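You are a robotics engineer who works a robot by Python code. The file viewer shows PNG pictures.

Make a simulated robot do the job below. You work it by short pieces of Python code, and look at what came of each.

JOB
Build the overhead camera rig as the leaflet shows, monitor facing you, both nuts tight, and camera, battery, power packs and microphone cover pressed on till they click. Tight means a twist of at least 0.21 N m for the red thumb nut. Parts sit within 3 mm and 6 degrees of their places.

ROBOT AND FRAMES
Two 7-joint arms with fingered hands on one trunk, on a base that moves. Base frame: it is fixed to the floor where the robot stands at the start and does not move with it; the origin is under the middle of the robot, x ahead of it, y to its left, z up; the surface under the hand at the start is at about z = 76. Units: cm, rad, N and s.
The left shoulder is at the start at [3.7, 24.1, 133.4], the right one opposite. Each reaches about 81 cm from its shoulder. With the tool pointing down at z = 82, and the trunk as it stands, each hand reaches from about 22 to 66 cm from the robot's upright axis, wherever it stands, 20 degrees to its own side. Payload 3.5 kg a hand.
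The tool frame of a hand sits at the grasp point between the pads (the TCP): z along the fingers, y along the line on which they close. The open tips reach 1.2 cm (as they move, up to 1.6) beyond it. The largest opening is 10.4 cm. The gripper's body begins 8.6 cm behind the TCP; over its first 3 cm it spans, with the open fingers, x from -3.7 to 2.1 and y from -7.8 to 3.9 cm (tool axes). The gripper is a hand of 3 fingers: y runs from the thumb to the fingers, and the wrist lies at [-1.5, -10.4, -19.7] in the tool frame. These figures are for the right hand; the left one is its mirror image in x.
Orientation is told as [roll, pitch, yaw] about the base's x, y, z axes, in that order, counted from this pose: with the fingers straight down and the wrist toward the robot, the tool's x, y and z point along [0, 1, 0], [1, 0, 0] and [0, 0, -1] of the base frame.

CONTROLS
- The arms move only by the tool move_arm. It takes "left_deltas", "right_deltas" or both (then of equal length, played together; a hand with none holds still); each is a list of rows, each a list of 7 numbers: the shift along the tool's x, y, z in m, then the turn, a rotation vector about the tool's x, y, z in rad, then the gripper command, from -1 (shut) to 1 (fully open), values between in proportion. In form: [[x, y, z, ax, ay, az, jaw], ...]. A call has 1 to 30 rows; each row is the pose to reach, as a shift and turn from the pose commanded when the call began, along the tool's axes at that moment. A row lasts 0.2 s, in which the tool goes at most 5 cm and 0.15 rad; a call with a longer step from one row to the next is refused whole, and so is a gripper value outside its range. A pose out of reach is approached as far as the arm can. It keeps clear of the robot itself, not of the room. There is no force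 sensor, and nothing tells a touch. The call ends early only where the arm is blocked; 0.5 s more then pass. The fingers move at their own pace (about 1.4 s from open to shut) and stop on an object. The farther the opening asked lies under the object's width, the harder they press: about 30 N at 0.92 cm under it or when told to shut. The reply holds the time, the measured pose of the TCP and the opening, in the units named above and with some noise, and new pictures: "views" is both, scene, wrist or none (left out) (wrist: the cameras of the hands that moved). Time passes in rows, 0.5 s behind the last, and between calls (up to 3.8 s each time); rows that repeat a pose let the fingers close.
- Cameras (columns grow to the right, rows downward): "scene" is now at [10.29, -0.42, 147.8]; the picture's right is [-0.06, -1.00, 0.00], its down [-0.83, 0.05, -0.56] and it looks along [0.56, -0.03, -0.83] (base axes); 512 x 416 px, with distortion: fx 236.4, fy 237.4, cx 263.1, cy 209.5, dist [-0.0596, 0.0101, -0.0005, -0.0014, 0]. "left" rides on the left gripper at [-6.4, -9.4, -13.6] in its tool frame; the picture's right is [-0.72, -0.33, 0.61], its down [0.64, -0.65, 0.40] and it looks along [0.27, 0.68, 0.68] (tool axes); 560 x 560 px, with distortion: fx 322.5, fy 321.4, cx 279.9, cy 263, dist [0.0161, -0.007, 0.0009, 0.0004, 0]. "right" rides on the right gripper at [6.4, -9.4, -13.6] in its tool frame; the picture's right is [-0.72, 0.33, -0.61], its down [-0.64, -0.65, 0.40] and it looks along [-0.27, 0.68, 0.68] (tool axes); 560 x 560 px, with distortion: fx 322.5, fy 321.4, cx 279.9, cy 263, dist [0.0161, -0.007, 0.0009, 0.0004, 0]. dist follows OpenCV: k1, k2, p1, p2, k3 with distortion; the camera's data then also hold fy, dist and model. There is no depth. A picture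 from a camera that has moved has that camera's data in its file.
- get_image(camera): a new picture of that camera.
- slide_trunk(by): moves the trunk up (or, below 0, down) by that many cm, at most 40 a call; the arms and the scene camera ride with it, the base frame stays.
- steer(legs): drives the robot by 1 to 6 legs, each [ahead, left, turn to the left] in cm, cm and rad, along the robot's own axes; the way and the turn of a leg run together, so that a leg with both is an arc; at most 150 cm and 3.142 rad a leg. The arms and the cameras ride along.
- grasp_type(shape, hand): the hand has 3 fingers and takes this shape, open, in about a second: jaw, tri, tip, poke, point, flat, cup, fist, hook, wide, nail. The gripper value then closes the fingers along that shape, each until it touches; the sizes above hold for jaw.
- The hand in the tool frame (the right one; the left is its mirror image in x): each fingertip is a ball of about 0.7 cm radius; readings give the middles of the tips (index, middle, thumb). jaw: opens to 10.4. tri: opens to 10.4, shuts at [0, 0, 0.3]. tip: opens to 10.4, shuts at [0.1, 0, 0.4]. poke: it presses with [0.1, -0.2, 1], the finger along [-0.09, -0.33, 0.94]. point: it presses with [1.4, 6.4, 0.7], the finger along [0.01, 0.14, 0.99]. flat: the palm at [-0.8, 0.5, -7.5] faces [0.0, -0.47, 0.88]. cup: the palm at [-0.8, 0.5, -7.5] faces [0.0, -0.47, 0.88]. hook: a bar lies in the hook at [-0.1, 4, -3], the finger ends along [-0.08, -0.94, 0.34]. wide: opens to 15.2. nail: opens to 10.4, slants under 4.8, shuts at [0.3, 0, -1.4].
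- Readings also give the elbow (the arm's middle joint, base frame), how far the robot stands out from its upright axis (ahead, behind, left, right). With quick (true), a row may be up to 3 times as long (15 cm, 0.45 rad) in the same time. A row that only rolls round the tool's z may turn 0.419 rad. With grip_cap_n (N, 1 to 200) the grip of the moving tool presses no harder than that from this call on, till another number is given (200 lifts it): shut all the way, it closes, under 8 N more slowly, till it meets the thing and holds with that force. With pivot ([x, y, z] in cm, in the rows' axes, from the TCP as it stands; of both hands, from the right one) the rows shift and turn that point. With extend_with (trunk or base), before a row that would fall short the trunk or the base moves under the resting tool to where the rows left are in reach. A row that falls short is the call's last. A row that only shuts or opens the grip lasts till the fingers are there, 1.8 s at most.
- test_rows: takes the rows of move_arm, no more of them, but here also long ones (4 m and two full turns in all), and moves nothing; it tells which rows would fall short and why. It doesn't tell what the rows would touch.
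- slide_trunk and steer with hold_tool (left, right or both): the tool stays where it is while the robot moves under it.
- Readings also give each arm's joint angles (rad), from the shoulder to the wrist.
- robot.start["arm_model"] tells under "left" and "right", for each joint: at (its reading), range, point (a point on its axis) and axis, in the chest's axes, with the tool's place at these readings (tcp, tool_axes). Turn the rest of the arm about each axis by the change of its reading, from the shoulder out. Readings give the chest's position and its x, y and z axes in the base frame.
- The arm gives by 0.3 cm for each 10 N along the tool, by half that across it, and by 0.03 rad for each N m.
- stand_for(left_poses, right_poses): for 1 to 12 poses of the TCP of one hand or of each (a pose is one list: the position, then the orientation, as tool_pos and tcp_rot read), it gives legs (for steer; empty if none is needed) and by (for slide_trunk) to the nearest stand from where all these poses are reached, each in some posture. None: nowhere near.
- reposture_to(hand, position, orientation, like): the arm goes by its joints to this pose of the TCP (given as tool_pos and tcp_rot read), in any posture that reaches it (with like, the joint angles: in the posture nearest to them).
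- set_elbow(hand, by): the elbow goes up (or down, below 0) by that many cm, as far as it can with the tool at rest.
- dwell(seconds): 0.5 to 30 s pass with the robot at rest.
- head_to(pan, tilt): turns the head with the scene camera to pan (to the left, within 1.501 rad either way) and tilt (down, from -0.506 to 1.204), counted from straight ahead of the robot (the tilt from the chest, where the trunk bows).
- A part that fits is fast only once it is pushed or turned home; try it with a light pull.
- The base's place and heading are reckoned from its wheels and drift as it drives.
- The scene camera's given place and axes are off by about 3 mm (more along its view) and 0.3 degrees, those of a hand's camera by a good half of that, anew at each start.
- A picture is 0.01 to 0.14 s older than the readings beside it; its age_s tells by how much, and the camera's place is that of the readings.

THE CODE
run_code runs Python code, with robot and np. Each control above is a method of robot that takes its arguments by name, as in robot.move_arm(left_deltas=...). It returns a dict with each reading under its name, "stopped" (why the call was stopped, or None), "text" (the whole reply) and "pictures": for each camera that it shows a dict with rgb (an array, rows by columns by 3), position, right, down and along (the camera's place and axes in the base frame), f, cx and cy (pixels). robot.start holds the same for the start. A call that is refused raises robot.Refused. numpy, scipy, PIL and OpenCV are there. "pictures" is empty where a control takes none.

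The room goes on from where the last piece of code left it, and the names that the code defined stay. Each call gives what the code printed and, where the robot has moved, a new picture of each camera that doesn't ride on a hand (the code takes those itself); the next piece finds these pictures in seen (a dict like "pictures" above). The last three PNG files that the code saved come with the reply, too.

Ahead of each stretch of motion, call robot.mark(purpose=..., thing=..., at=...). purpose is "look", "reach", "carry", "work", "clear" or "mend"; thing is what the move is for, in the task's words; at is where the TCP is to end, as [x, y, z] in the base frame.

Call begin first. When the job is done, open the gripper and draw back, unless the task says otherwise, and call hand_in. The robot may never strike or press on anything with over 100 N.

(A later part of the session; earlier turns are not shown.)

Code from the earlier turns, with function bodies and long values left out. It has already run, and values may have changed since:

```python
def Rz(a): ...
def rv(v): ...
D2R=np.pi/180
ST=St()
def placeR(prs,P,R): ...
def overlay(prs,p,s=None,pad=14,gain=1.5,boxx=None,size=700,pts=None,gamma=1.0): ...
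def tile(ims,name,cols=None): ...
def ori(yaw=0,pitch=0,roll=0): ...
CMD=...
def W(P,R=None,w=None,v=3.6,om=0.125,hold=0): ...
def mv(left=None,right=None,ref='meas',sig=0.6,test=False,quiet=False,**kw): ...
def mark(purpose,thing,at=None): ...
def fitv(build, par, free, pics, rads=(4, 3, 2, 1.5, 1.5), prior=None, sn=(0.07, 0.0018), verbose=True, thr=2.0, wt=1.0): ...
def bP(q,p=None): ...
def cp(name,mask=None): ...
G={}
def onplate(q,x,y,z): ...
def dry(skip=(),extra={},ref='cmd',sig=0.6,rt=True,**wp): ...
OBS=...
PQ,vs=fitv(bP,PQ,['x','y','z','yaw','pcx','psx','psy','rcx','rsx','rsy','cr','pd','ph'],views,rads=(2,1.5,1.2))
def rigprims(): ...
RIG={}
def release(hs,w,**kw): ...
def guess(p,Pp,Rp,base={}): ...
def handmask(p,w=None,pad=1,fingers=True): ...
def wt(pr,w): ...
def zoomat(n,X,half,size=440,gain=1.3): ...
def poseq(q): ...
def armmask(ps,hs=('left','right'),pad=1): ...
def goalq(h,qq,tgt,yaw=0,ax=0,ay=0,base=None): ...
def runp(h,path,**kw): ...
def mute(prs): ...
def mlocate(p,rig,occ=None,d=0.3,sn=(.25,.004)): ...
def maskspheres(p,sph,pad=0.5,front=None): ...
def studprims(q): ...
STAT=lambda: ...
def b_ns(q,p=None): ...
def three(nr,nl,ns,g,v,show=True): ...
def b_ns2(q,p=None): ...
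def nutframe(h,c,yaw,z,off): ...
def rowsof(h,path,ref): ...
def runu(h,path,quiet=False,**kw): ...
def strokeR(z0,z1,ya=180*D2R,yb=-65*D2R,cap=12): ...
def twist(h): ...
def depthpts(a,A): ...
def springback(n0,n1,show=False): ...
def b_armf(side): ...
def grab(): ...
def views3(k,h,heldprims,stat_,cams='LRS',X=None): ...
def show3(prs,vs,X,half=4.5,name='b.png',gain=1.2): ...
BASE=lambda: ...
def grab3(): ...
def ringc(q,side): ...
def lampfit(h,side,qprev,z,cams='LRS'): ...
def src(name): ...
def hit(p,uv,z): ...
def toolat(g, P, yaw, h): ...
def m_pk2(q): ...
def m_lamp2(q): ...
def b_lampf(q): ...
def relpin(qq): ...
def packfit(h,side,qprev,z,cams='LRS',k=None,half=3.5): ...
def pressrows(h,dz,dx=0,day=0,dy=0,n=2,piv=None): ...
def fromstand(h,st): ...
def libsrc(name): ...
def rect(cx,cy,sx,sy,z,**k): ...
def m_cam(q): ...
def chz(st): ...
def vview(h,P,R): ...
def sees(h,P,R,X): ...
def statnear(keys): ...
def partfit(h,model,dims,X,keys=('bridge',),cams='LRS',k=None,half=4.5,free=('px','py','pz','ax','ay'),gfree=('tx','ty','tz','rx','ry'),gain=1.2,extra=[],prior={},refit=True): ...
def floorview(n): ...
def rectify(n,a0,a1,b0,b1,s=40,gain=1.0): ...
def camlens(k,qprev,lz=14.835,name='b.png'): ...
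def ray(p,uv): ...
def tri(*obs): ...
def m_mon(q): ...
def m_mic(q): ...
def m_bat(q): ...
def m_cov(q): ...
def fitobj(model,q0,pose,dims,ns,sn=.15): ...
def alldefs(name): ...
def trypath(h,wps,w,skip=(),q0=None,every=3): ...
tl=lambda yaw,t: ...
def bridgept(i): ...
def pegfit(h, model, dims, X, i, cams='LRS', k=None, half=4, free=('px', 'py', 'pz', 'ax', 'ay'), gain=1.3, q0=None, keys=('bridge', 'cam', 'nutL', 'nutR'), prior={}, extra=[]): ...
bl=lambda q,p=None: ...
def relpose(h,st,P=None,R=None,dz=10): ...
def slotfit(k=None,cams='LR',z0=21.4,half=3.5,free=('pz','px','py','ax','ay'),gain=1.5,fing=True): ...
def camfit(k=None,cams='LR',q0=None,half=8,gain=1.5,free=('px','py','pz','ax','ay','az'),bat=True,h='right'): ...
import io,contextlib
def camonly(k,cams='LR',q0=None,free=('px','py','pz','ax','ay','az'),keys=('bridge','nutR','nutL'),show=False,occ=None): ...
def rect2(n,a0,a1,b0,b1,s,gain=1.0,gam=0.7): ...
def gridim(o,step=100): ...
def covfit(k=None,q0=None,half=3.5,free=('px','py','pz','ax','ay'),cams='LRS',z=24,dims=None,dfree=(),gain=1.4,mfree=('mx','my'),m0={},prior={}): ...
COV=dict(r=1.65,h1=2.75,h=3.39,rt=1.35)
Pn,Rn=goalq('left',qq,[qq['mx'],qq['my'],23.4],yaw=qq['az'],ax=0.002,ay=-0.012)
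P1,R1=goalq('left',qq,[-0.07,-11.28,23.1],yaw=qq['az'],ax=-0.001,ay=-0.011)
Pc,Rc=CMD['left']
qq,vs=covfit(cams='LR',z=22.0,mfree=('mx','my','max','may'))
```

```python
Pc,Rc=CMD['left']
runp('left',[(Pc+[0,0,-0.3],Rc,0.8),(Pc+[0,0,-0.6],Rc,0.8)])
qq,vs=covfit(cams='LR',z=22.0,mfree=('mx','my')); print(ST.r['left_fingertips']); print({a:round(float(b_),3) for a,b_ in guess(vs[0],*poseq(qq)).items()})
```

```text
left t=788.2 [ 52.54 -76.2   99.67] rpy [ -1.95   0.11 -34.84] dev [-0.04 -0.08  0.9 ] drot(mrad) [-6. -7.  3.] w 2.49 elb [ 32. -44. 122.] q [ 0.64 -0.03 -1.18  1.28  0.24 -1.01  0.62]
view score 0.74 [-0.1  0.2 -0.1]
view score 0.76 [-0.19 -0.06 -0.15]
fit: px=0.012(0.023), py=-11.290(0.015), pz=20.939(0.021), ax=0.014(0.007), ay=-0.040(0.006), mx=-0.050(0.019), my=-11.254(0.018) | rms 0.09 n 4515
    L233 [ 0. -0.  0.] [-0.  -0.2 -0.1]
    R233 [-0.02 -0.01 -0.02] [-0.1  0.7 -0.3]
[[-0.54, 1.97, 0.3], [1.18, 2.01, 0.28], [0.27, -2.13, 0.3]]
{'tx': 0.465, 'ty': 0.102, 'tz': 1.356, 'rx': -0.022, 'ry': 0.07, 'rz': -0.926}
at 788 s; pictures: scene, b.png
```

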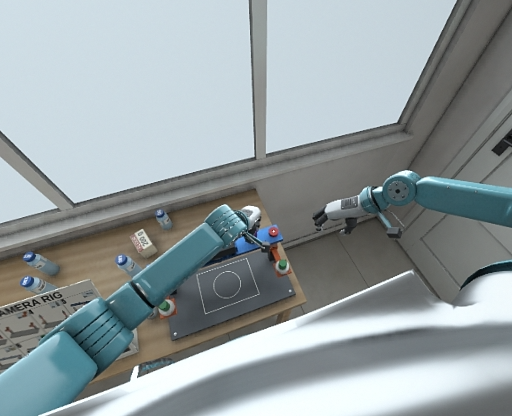

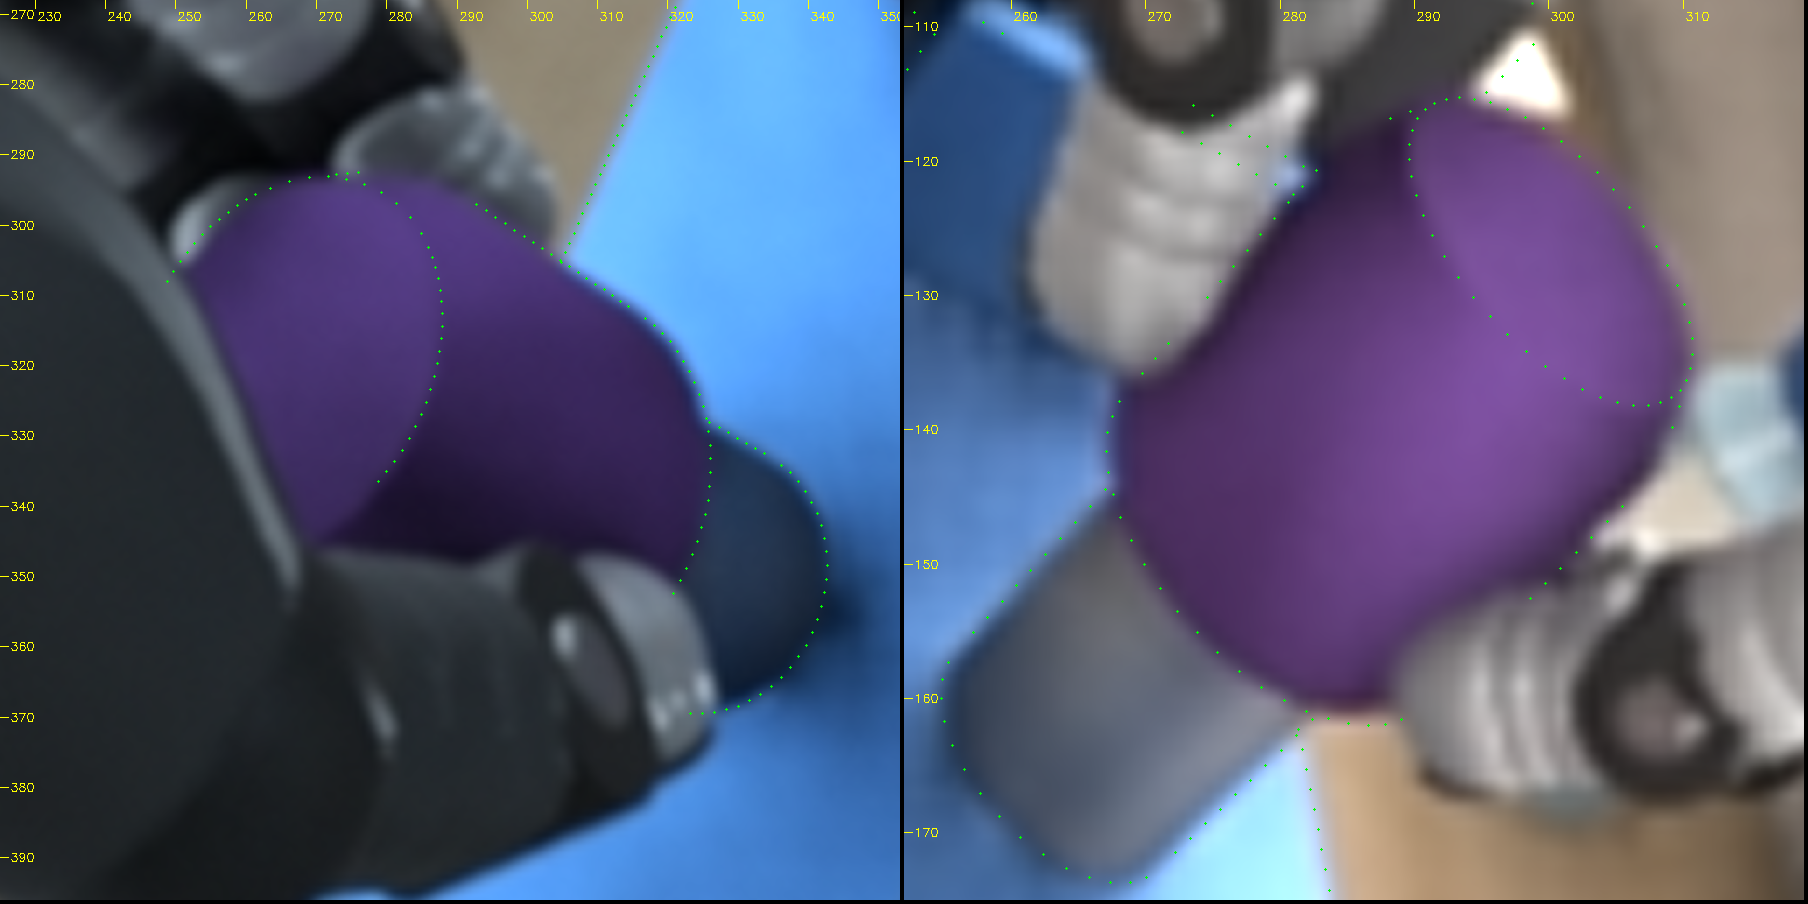

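```python
qP,_=covfit(k=233,cams='LR',z=21.0,mfree=('mx','my','mz'))
Pc,Rc=CMD['left']
mark('work','purple microphone cover, light pull',Pc+[0,0,1.2])
runp('left',[(Pc+[0,0,0.45],Rc,0.8),(Pc+[0,0,0.9],Rc,0.8),(Pc+[0,0,1.2],Rc,0.8)])
k=grab3()
qq,vs=covfit(k=k,cams='LR',z=21.0,mfree=('mx','my','mz')); print(ST.r['left_fingertips']); print({a:round(float(b_),3) for a,b_ in guess(vs[0],*poseq(qq)).items()})
tile([overlay([],cp('R%d'%kk),boxx=(245,105,320,185),size=900,gain=1.4) for kk in (233,k)],'a.png')
```

```text
view score 0.74 [-0.1  0.2 -0.1]
view score 0.76 [-0.19 -0.06 -0.15]
fit: px=0.024(0.023), py=-11.291(0.015), pz=20.922(0.022), ax=0.014(0.007), ay=-0.040(0.006), mx=-0.013(0.031), my=-11.240(0.020), mz=17.935(0.043) | rms 0.09 n 4497
    L233 [0. 0. 0.] [ 0.  -0.1 -0.1]
    R233 [-0.02  0.01  0.  ] [ 0.3  0.5 -0.1]
left t=789.1 [ 52.48 -75.96  99.94] rpy [ -1.89   0.74 -34.84] dev [-0.11  0.16 -0.03] drot(mrad) [2. 1. 3.] w 2.45 elb [ 32. -44. 122.] q [ 0.64 -0.02 -1.18  1.31  0.25 -1.03  0.61]
view score 0.80 [ 0.11 -0.04 -0.05]
view score 0.75 [ 0.03 -0.11 -0.12]
fit: px=0.099(0.023), py=-11.264(0.016), pz=21.102(0.022), ax=0.003(0.008), ay=-0.017(0.006), mx=0.001(0.026), my=-11.238(0.018), mz=18.203(0.037) | rms 0.09 n 4401
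    L234 [-0.  0.  0.] [ 0.1  0.2 -0. ]
    R234 [-0.    0.   -0.02] [-0.   0.2  0. ]
[[-0.54, 1.97, 0.3], [1.18, 2.01, 0.28], [0.27, -2.13, 0.3]]
{'tx': 0.444, 'ty': 0.159, 'tz': 1.502, 'rx': -0.025, 'ry': 0.05, 'rz': -0.926}
at 789 s; pictures: scene, b.png, a.png
```

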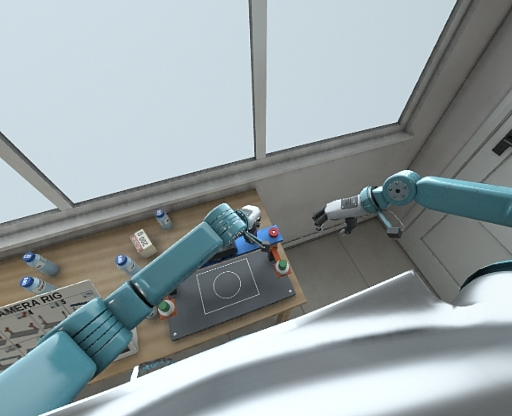

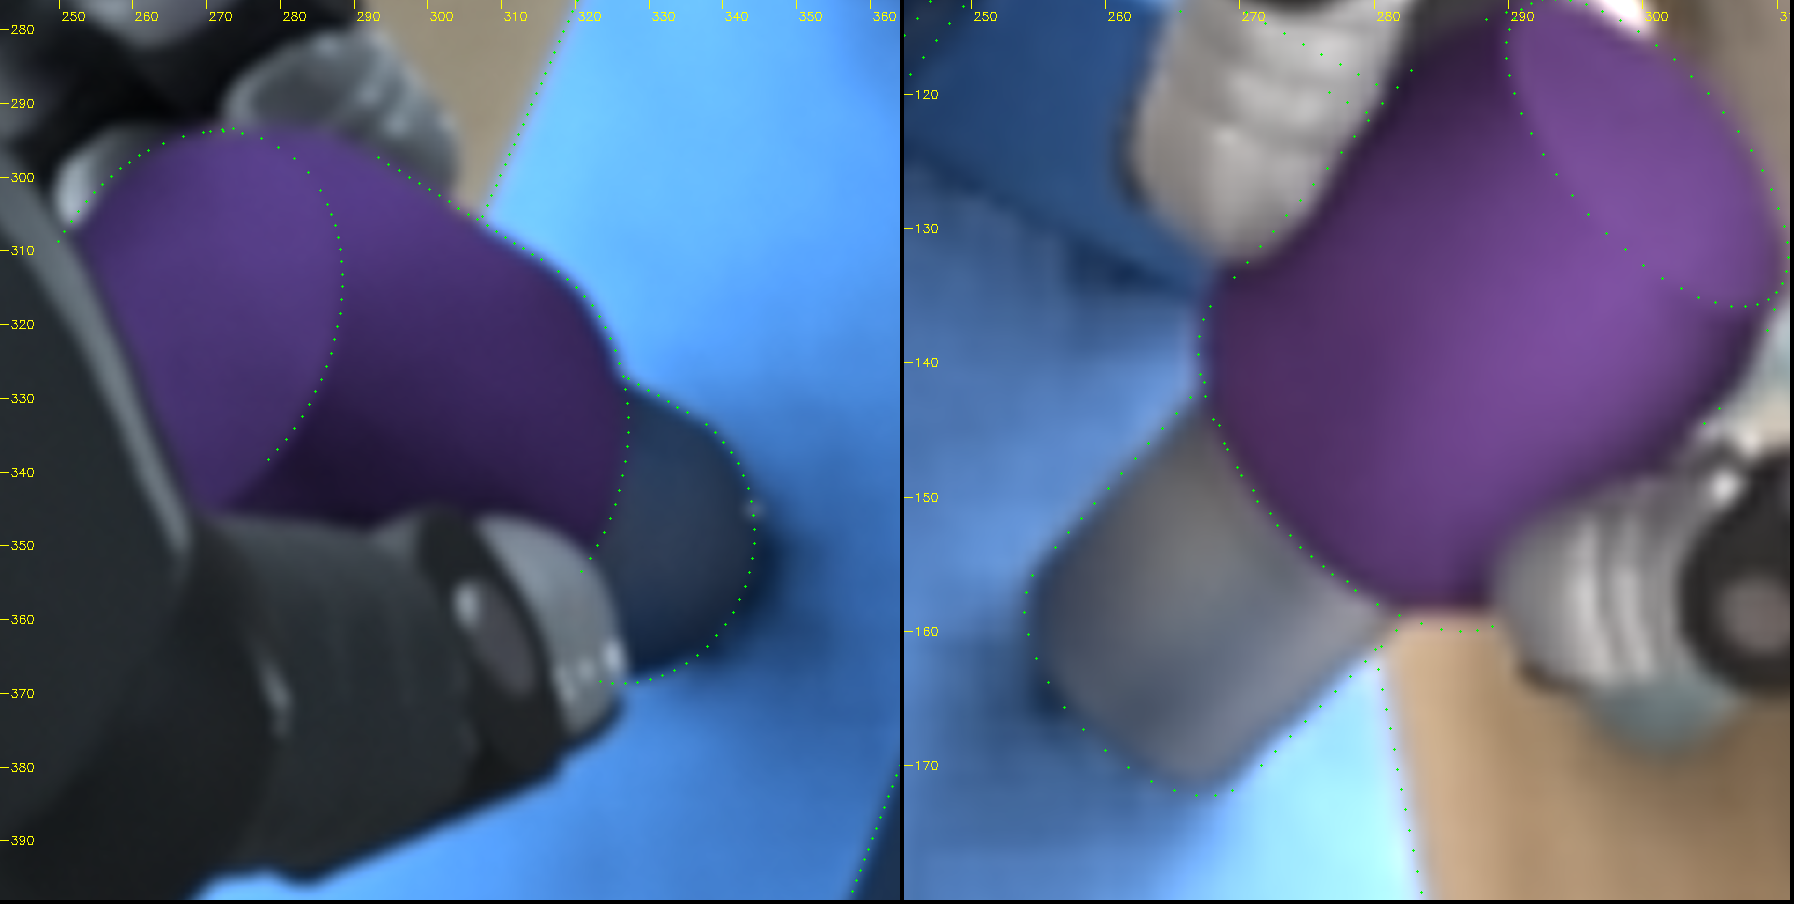

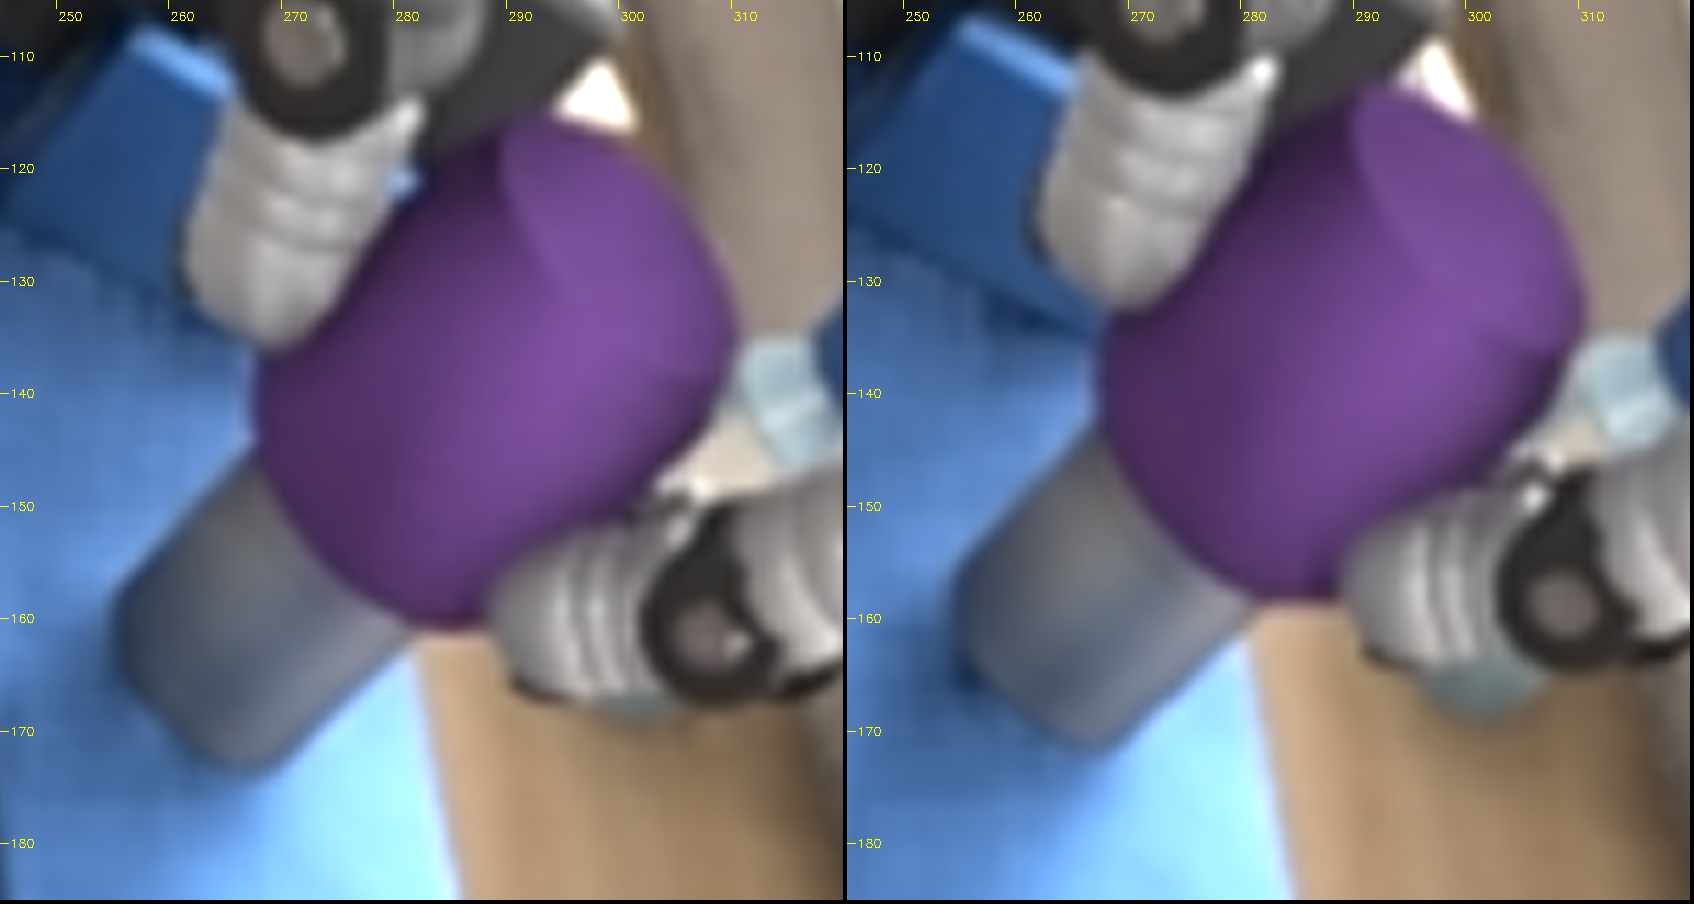

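```python
Pc,Rc=CMD['left']
mark('work','microphone with its cover, seat again',Pc+[0,0,-0.45])
runp('left',[(Pc+[0,0,-0.25],Rc,0.8),(Pc+[0,0,-0.45],Rc,0.8)])
qq,vs=covfit(cams='LR',z=21.0,mfree=('mx','my','mz'))
RIG['cov']=placeR(m_cov(COV),*poseq(dict(px=0,py=-11.26,pz=20.93,ax=0,ay=0,az=0))); OBS['covP']=RIG['cov']
Pc,Rc=CMD['left']
Pend=np.array([44,-44,111.]); Rend=ori(-50*D2R)
wpL=[W(Pc+[0,0,7.5],Rc,5.2,v=2.6),W([49,-64,111],ori(-42*D2R),6),W(Pend,Rend,6)]
dry(left=wpL,skip=('covP',))
print(sees('left',Pend,Rend,onplate(PQ,0,0,18)))
```

```text
left t=790.0 [ 52.61 -76.11  99.69] rpy [ -1.89   0.57 -34.78] dev [0.03 0.01 0.17] drot(mrad) [-0. -1.  4.] w 2.46 elb [ 32. -44. 122.] q [ 0.64 -0.02 -1.18  1.3   0.24 -1.02  0.61]
view score 0.76 [ 0.12  0.1  -0.09]
view score 0.75 [-0.1  -0.11 -0.22]
fit: px=0.022(0.024), py=-11.272(0.016), pz=20.918(0.022), ax=0.017(0.008), ay=-0.035(0.007), mx=-0.014(0.032), my=-11.232(0.022), mz=17.945(0.046) | rms 0.09 n 4500
    L235 [ 0. -0.  0.] [-0.1 -0.  -0. ]
    R235 [-0.02  0.02 -0.02] [0.2 0.5 0.1]
left n 14 end [ 44. -44. 111.] rpy [  0.   0. -50.] ikerr 0.00 q [ 0.45  1.18 -0.88  2.28  0.96 -0.86  0.14] elb [ 21. -13. 134.] | micP -0.4(finger@0), rbridge 2.3(finger@0)
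arm-arm 14.2
every row is in reach
px [342. 197.] free 86 dist 43 elev 44 bearing -50
at 790 s; pictures: scene, b.png
```

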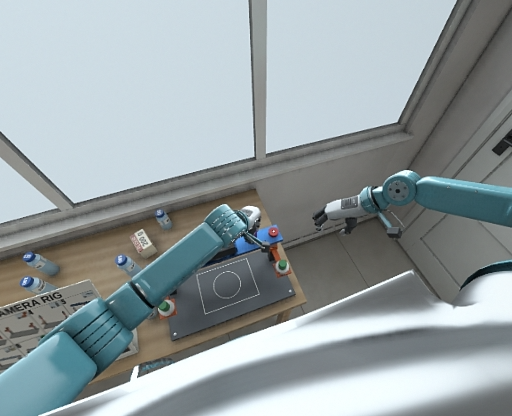

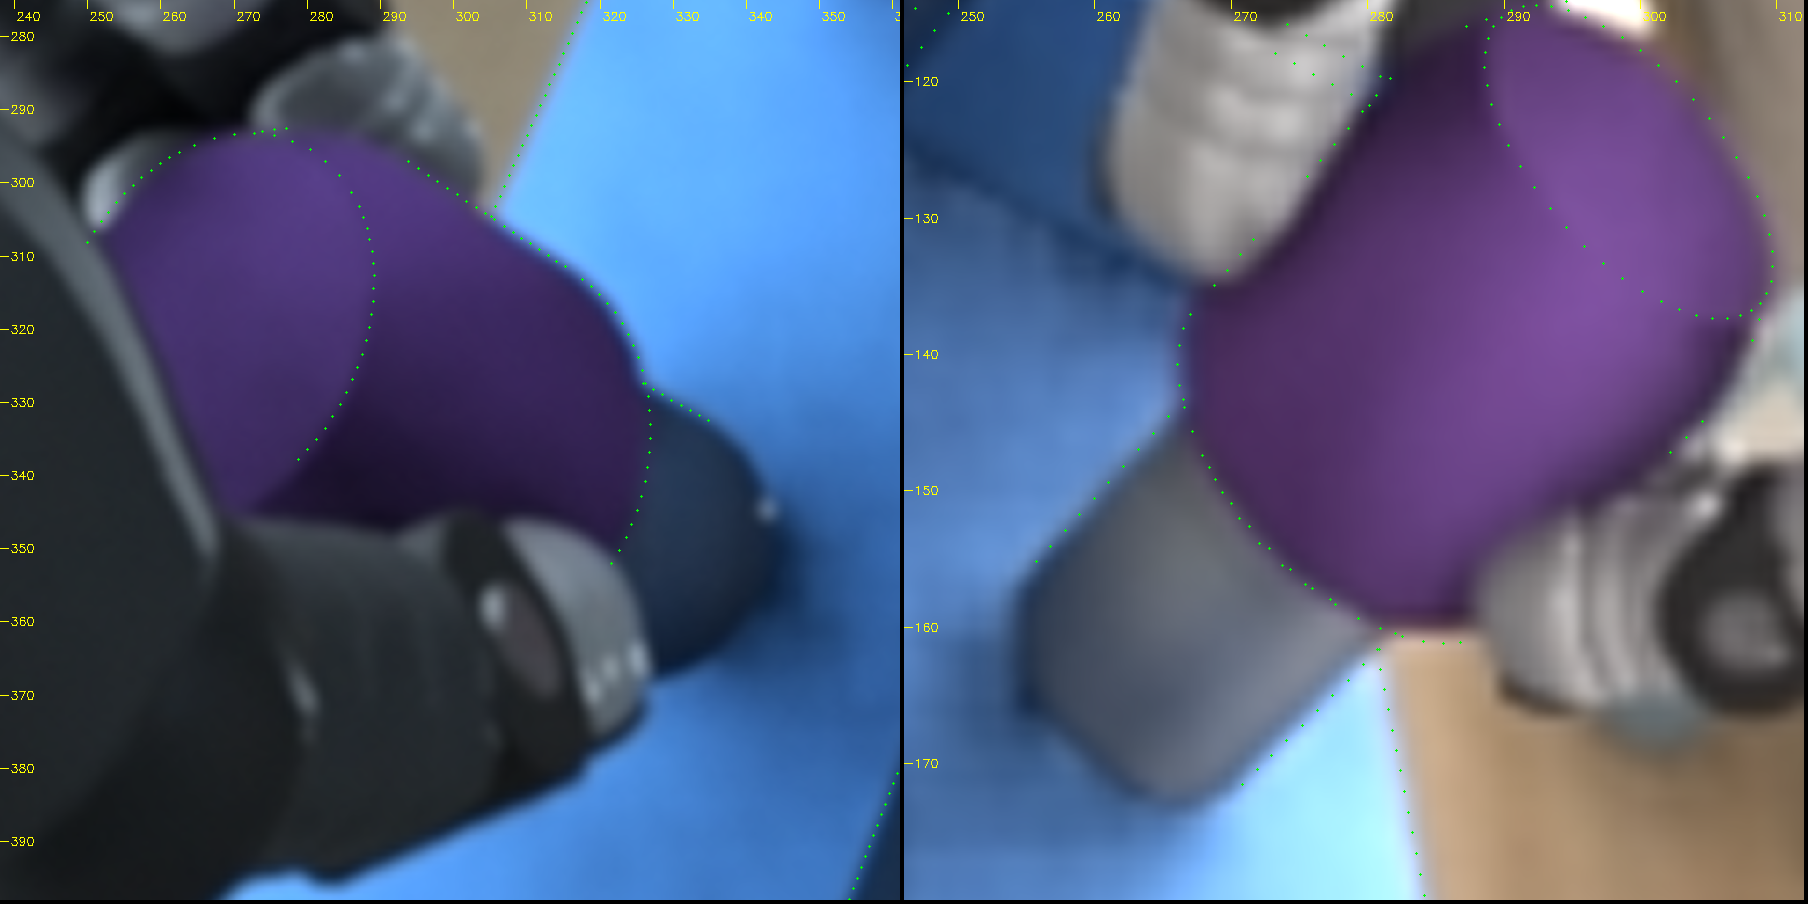

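```python
Pend=np.array([46,-42,110.]); Rend=ori(-48*D2R)
mark('clear','purple microphone cover',Pend)
release(['left'],5.2)
wpL=[W(Pc+[0,0,7.5],Rc,5.2,v=2.6),W([49.5,-63,110.5],ori(-42*D2R),6),W(Pend,Rend,6)]
dry(left=wpL)
mv(left=wpL,ref='cmd')
k=grab3()
tile([cp('R%d'%k)['rgb'],cp('L%d'%k)['rgb']],'a.png')
X=onplate(PQ,-3,0,12)
tile([zoomat(n,X,26,size=950,gain=1.3) for n in ('L%d'%k,'S%d'%k)],'b.png')
```

```text
left t=791.4 [ 52.49 -75.95  99.49] rpy [ -1.83   0.63 -34.84] dev [-0.1   0.17 -0.03] drot(mrad) [ 1. -1.  3.] w 5.13 elb [ 32. -44. 122.] q [ 0.64 -0.02 -1.18  1.29  0.24 -1.02  0.61]
left n 15 end [ 46. -42. 110.] rpy [  0.   0. -48.] ikerr 0.00 q [ 0.46  1.19 -0.88  2.19  1.01 -0.81  0.08] elb [ 21. -13. 134.] | covP 0.7(finger@0), micP 1.6(finger@0), camP 3.0(thumb@0), rbridge 3.1(finger@0), nutR 3.7(finger@0)
arm-arm 14.2
every row is in reach
left t=794.8 [ 45.91 -41.98 109.93] rpy [ -0.06  -0.06 -48.19] dev [-0.09  0.02 -0.07] drot(mrad) [-1.  0. -3.] w 5.84 elb [ 21. -14. 135.] q [ 0.46  1.2  -0.9   2.19  1.01 -0.8   0.08]
at 795 s; pictures: scene, a.png, b.png
```

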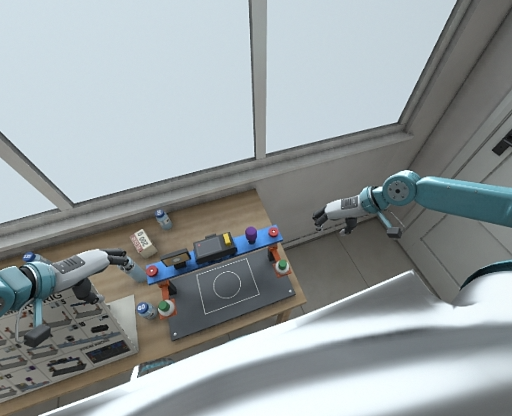

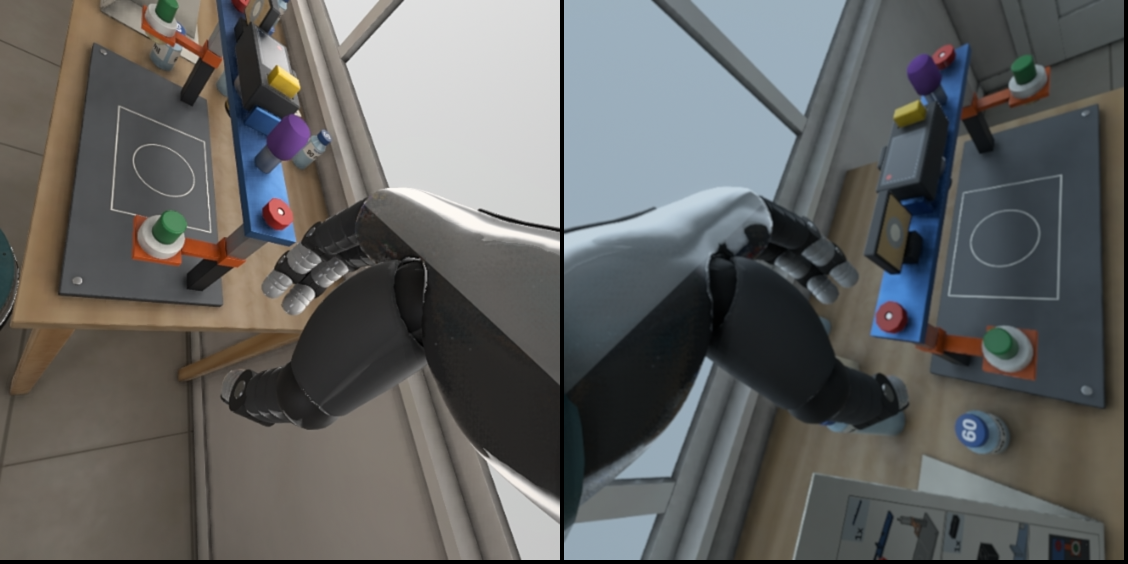

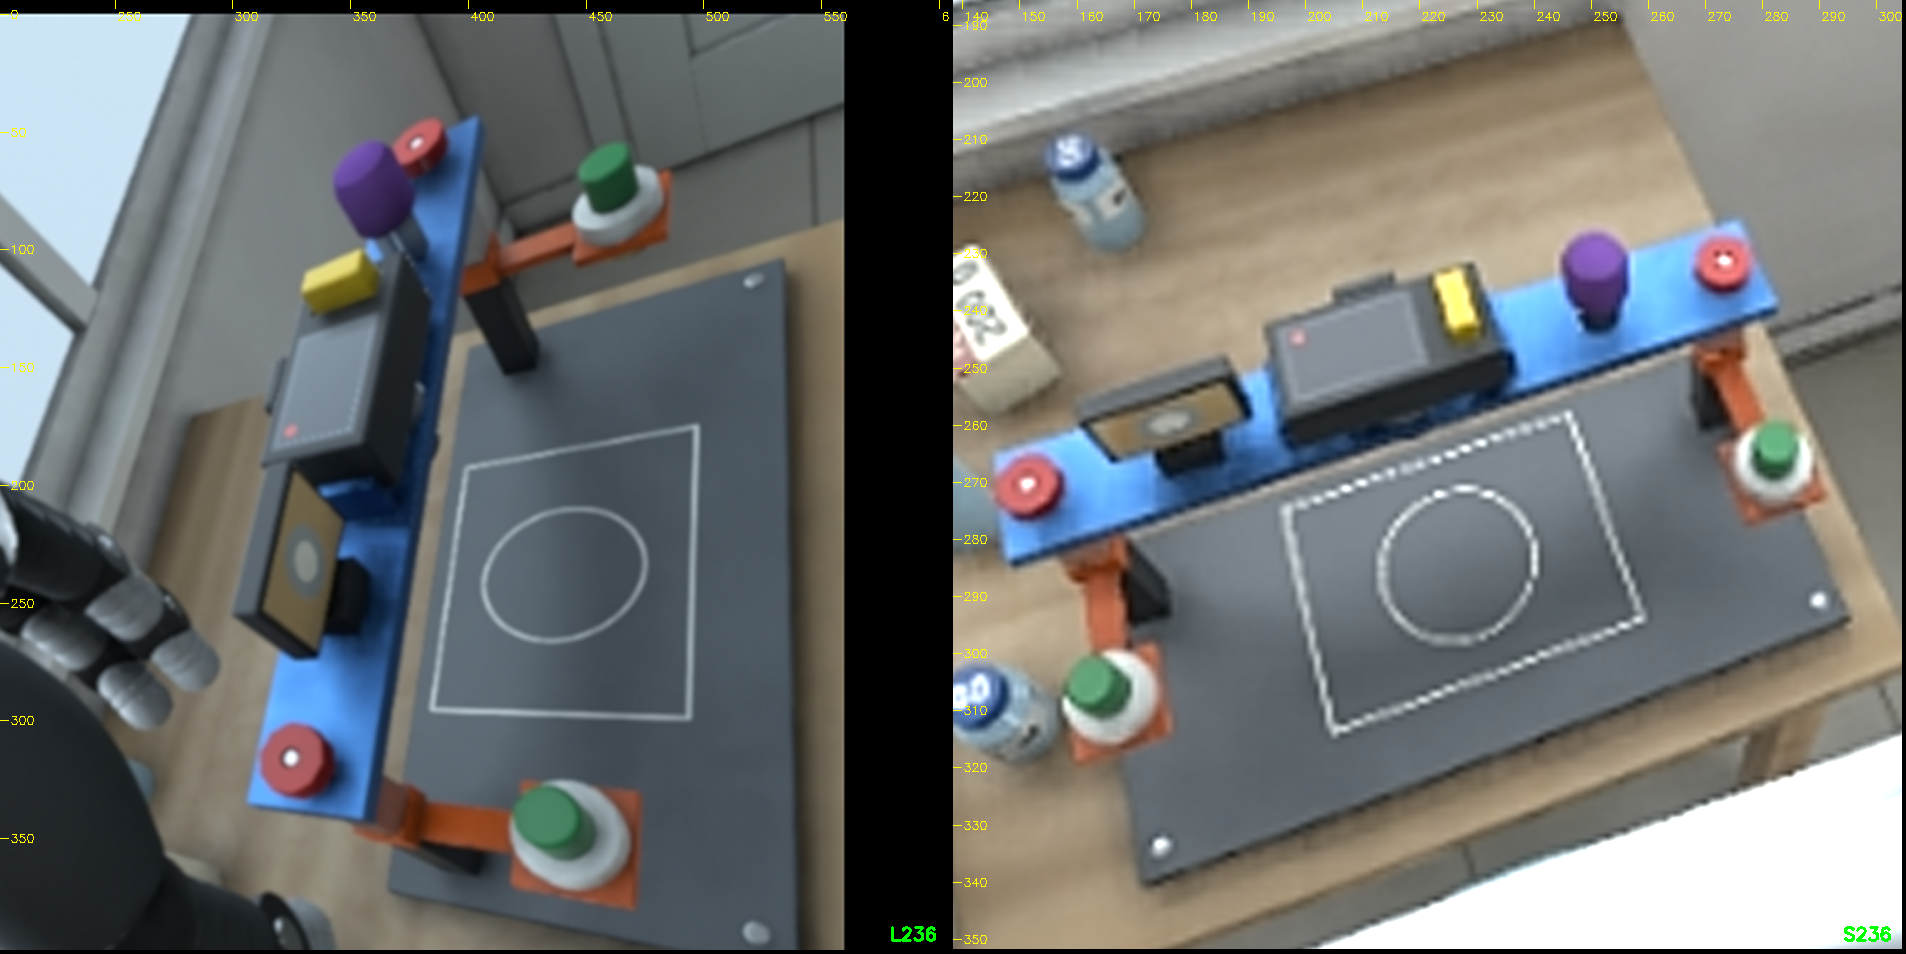

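```python
print({k_:len(v_) for k_,v_ in RIG.items()}, len(BASE()))
allp=list(BASE())+[x for k_ in RIG if k_ not in('postL','postR','armL','armR','upL','upR') or True for x in RIG[k_]]
print(alldefs('BASE')[-1] if alldefs('BASE') else None)
print(alldefs('rigprims')[-1]); print(alldefs('mute')[-1])
import copy
def moved(prs,q,pre,c):
    out=[]; Rm_=rv([q[pre+'ax'],q[pre+'ay'],q[pre+'az']]); t_=np.array([q[pre+'x'],q[pre+'y'],q[pre+'z']])
    for x in prs:
        o=copy.copy(x); o.V=(x.V-c)@Rm_.T+c+t_; out.append(o)
    return out
print(vars(RIG['cam'][0]).keys())
```

```text
{'postL': 3, 'postR': 3, 'armL': 5, 'armR': 5, 'upR': 3, 'upL': 3, 'bridge': 8, 'nutL': 2, 'nutR': 2, 'lampL': 4, 'lampR': 3, 'packL': 2, 'packR': 2, 'lens': 3, 'cam': 4, 'mic': 2, 'mon': 2, 'bat': 1, 'cov': 2} 23
('code212', "BASE=lambda: RIG['bridge']+RIG['upL'][:1]+RIG['upR'][:1]+RIG['nutL']+RIG['nutR']+RIG['postR']+RIG['postL']+bP(PQ)\n")
('lib', 'def rigprims(): return bP(PQ)+sum(RIG.values(),[])\n')
('lib', "def mute(prs):\n    for p in prs: p.use=''; p.hole=False\n    return prs\n")
dict_keys(['n', 'V', 'smooth', 'use', 'occ', 'hole'])
at 795 s; pictures: none, as the robot has not moved
```

```python
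cpy=lambda prs:[copy.copy(x) for x in prs]
others=lambda keys: mute(cpy([x for k_ in RIG if k_ not in keys for x in RIG[k_]]))
V3=[]
for c in 'LRS':
    p=cp(c+str(k))
    (armmask if c=='S' else handmask)(p)
    V3.append(mlocate(p,bP(PQ)+RIG['postL'][:1]+RIG['postR'][:1],others(('postL','postR'))))
res={}
for key in ['bridge','upL','upR','armL','armR','nutL','nutR','lampL','lampR','packL','packR','cam','bat','mon','mic','cov']:
    prs=RIG[key]; c_=np.vstack([x.V for x in prs]).mean(0)
    q0={a:0.0 for a in('x','y','z','ax','ay','az')}
    occ=others((key,))
    bl=lambda q,p=None: bP(PQ)+occ+[wt(x,2) for x in moved(prs,q,'',c_)]
    free=['x','y','z','ax','ay']+(['az'] if key in('bridge','upL','upR','armL','armR','cam','bat','mon') else [])
    with contextlib.redirect_stdout(io.StringIO()):
        q_,_=fitv(bl,q0,free,V3,rads=(3,2,1.5,1.2),sn=(.05,.001),wt=.3,prior=dict(ax=.03,ay=.03,az=.06,x=.4,y=.4,z=.3))
    res[key]=q_; cc=Rz(-PQ['yaw'])@(c_-onplate(PQ,0,0,0))
    print('%-7s'%key,'model centre',np.round(cc,2),'offset',np.round([q_['x'],q_['y'],q_['z']],2),'deg',np.round(np.degrees([q_['ax'],q_['ay'],q_['az']]),1))
tile([overlay(rigprims(),v,size=950,pad=10,gain=1.3) for v in V3[:2]],'b.png')
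```

```text
view score 0.95 [ 0.18 -0.06 -0.19]
view score 0.92 [ 0.04 -0.1  -0.04]
view score 0.88 [-0.14 -0.01  0.22]
bridge  model centre [-0.02 -1.71 18.28] offset [ 0.04 -0.06  0.07] deg [ 0.1 -0.2  0.2]
upL     model centre [-0.   18.5  18.38] offset [ 0.05 -0.    0.07] deg [ 0.2  0.1 -1.4]
upR     model centre [  0.   -18.5   18.38] offset [0.04 0.02 0.02] deg [-0.  -0.  -2.6]
armL    model centre [-7.14 18.51  9.57] offset [0.06 0.1  0.1 ] deg [-1.6  0.9 -0.4]
armR    model centre [ -7.14 -18.47   9.57] offset [0.03 0.01 0.16] deg [-0.3  1.4 -0.1]
nutL    model centre [-0.03 18.48 19.32] offset [0.1  0.01 0.11] deg [-0.2 -0.2  0. ]
nutR    model centre [ -0.01 -18.45  19.32] offset [0.08 0.   0.12] deg [-0.3 -0.4  0. ]
lampL   model centre [-8.44 18.45 10.26] offset [0.03 0.03 0.03] deg [ 0.5 -0.   0. ]
lampR   model centre [ -8.49 -18.52   9.93] offset [0.08 0.02 0.03] deg [-0.   0.4  0. ]
packL   model centre [-8.44 18.45 12.92] offset [0.02 0.05 0.08] deg [-0.2  0.   0. ]
packR   model centre [ -8.5  -18.5   12.92] offset [ 0.09 -0.    0.11] deg [0.3 0.3 0. ]
cam     model centre [ 0.81 -0.64 21.94] offset [ 0.04 -0.06  0.09] deg [ 0.3 -0.5  0.1]
bat     model centre [-0.03 -4.02 22.5 ] offset [ 0.07 -0.03  0.07] deg [ 0.7  1.  -0.2]
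mon     model centre [-0.09 10.73 20.75] offset [ 0.09 -0.02 -0.03] deg [0.3 0.3 0.8]
mic     model centre [  0.03 -11.24  20.64] offset [-0.01 -0.05 -0.02] deg [ 0.2 -0.3  0. ]
cov     model centre [ -0.   -11.26  23.15] offset [-0.01 -0.02  0.03] deg [-0.2 -1.   0. ]
at 795 s; pictures: b.png
```

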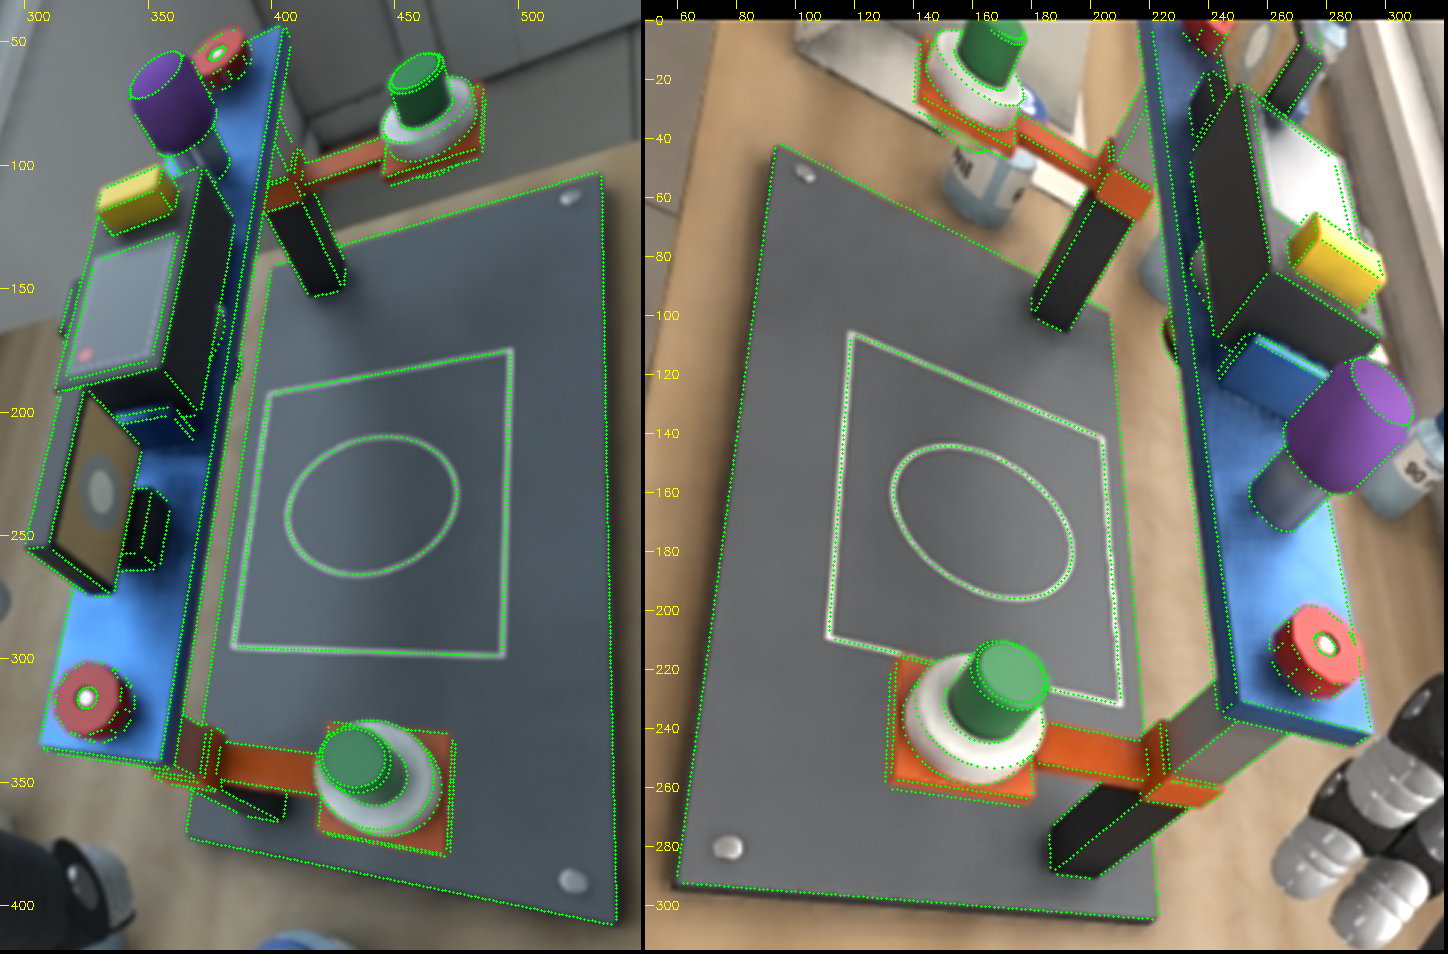

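Request:
hand_in()

```text
Handed in.
```

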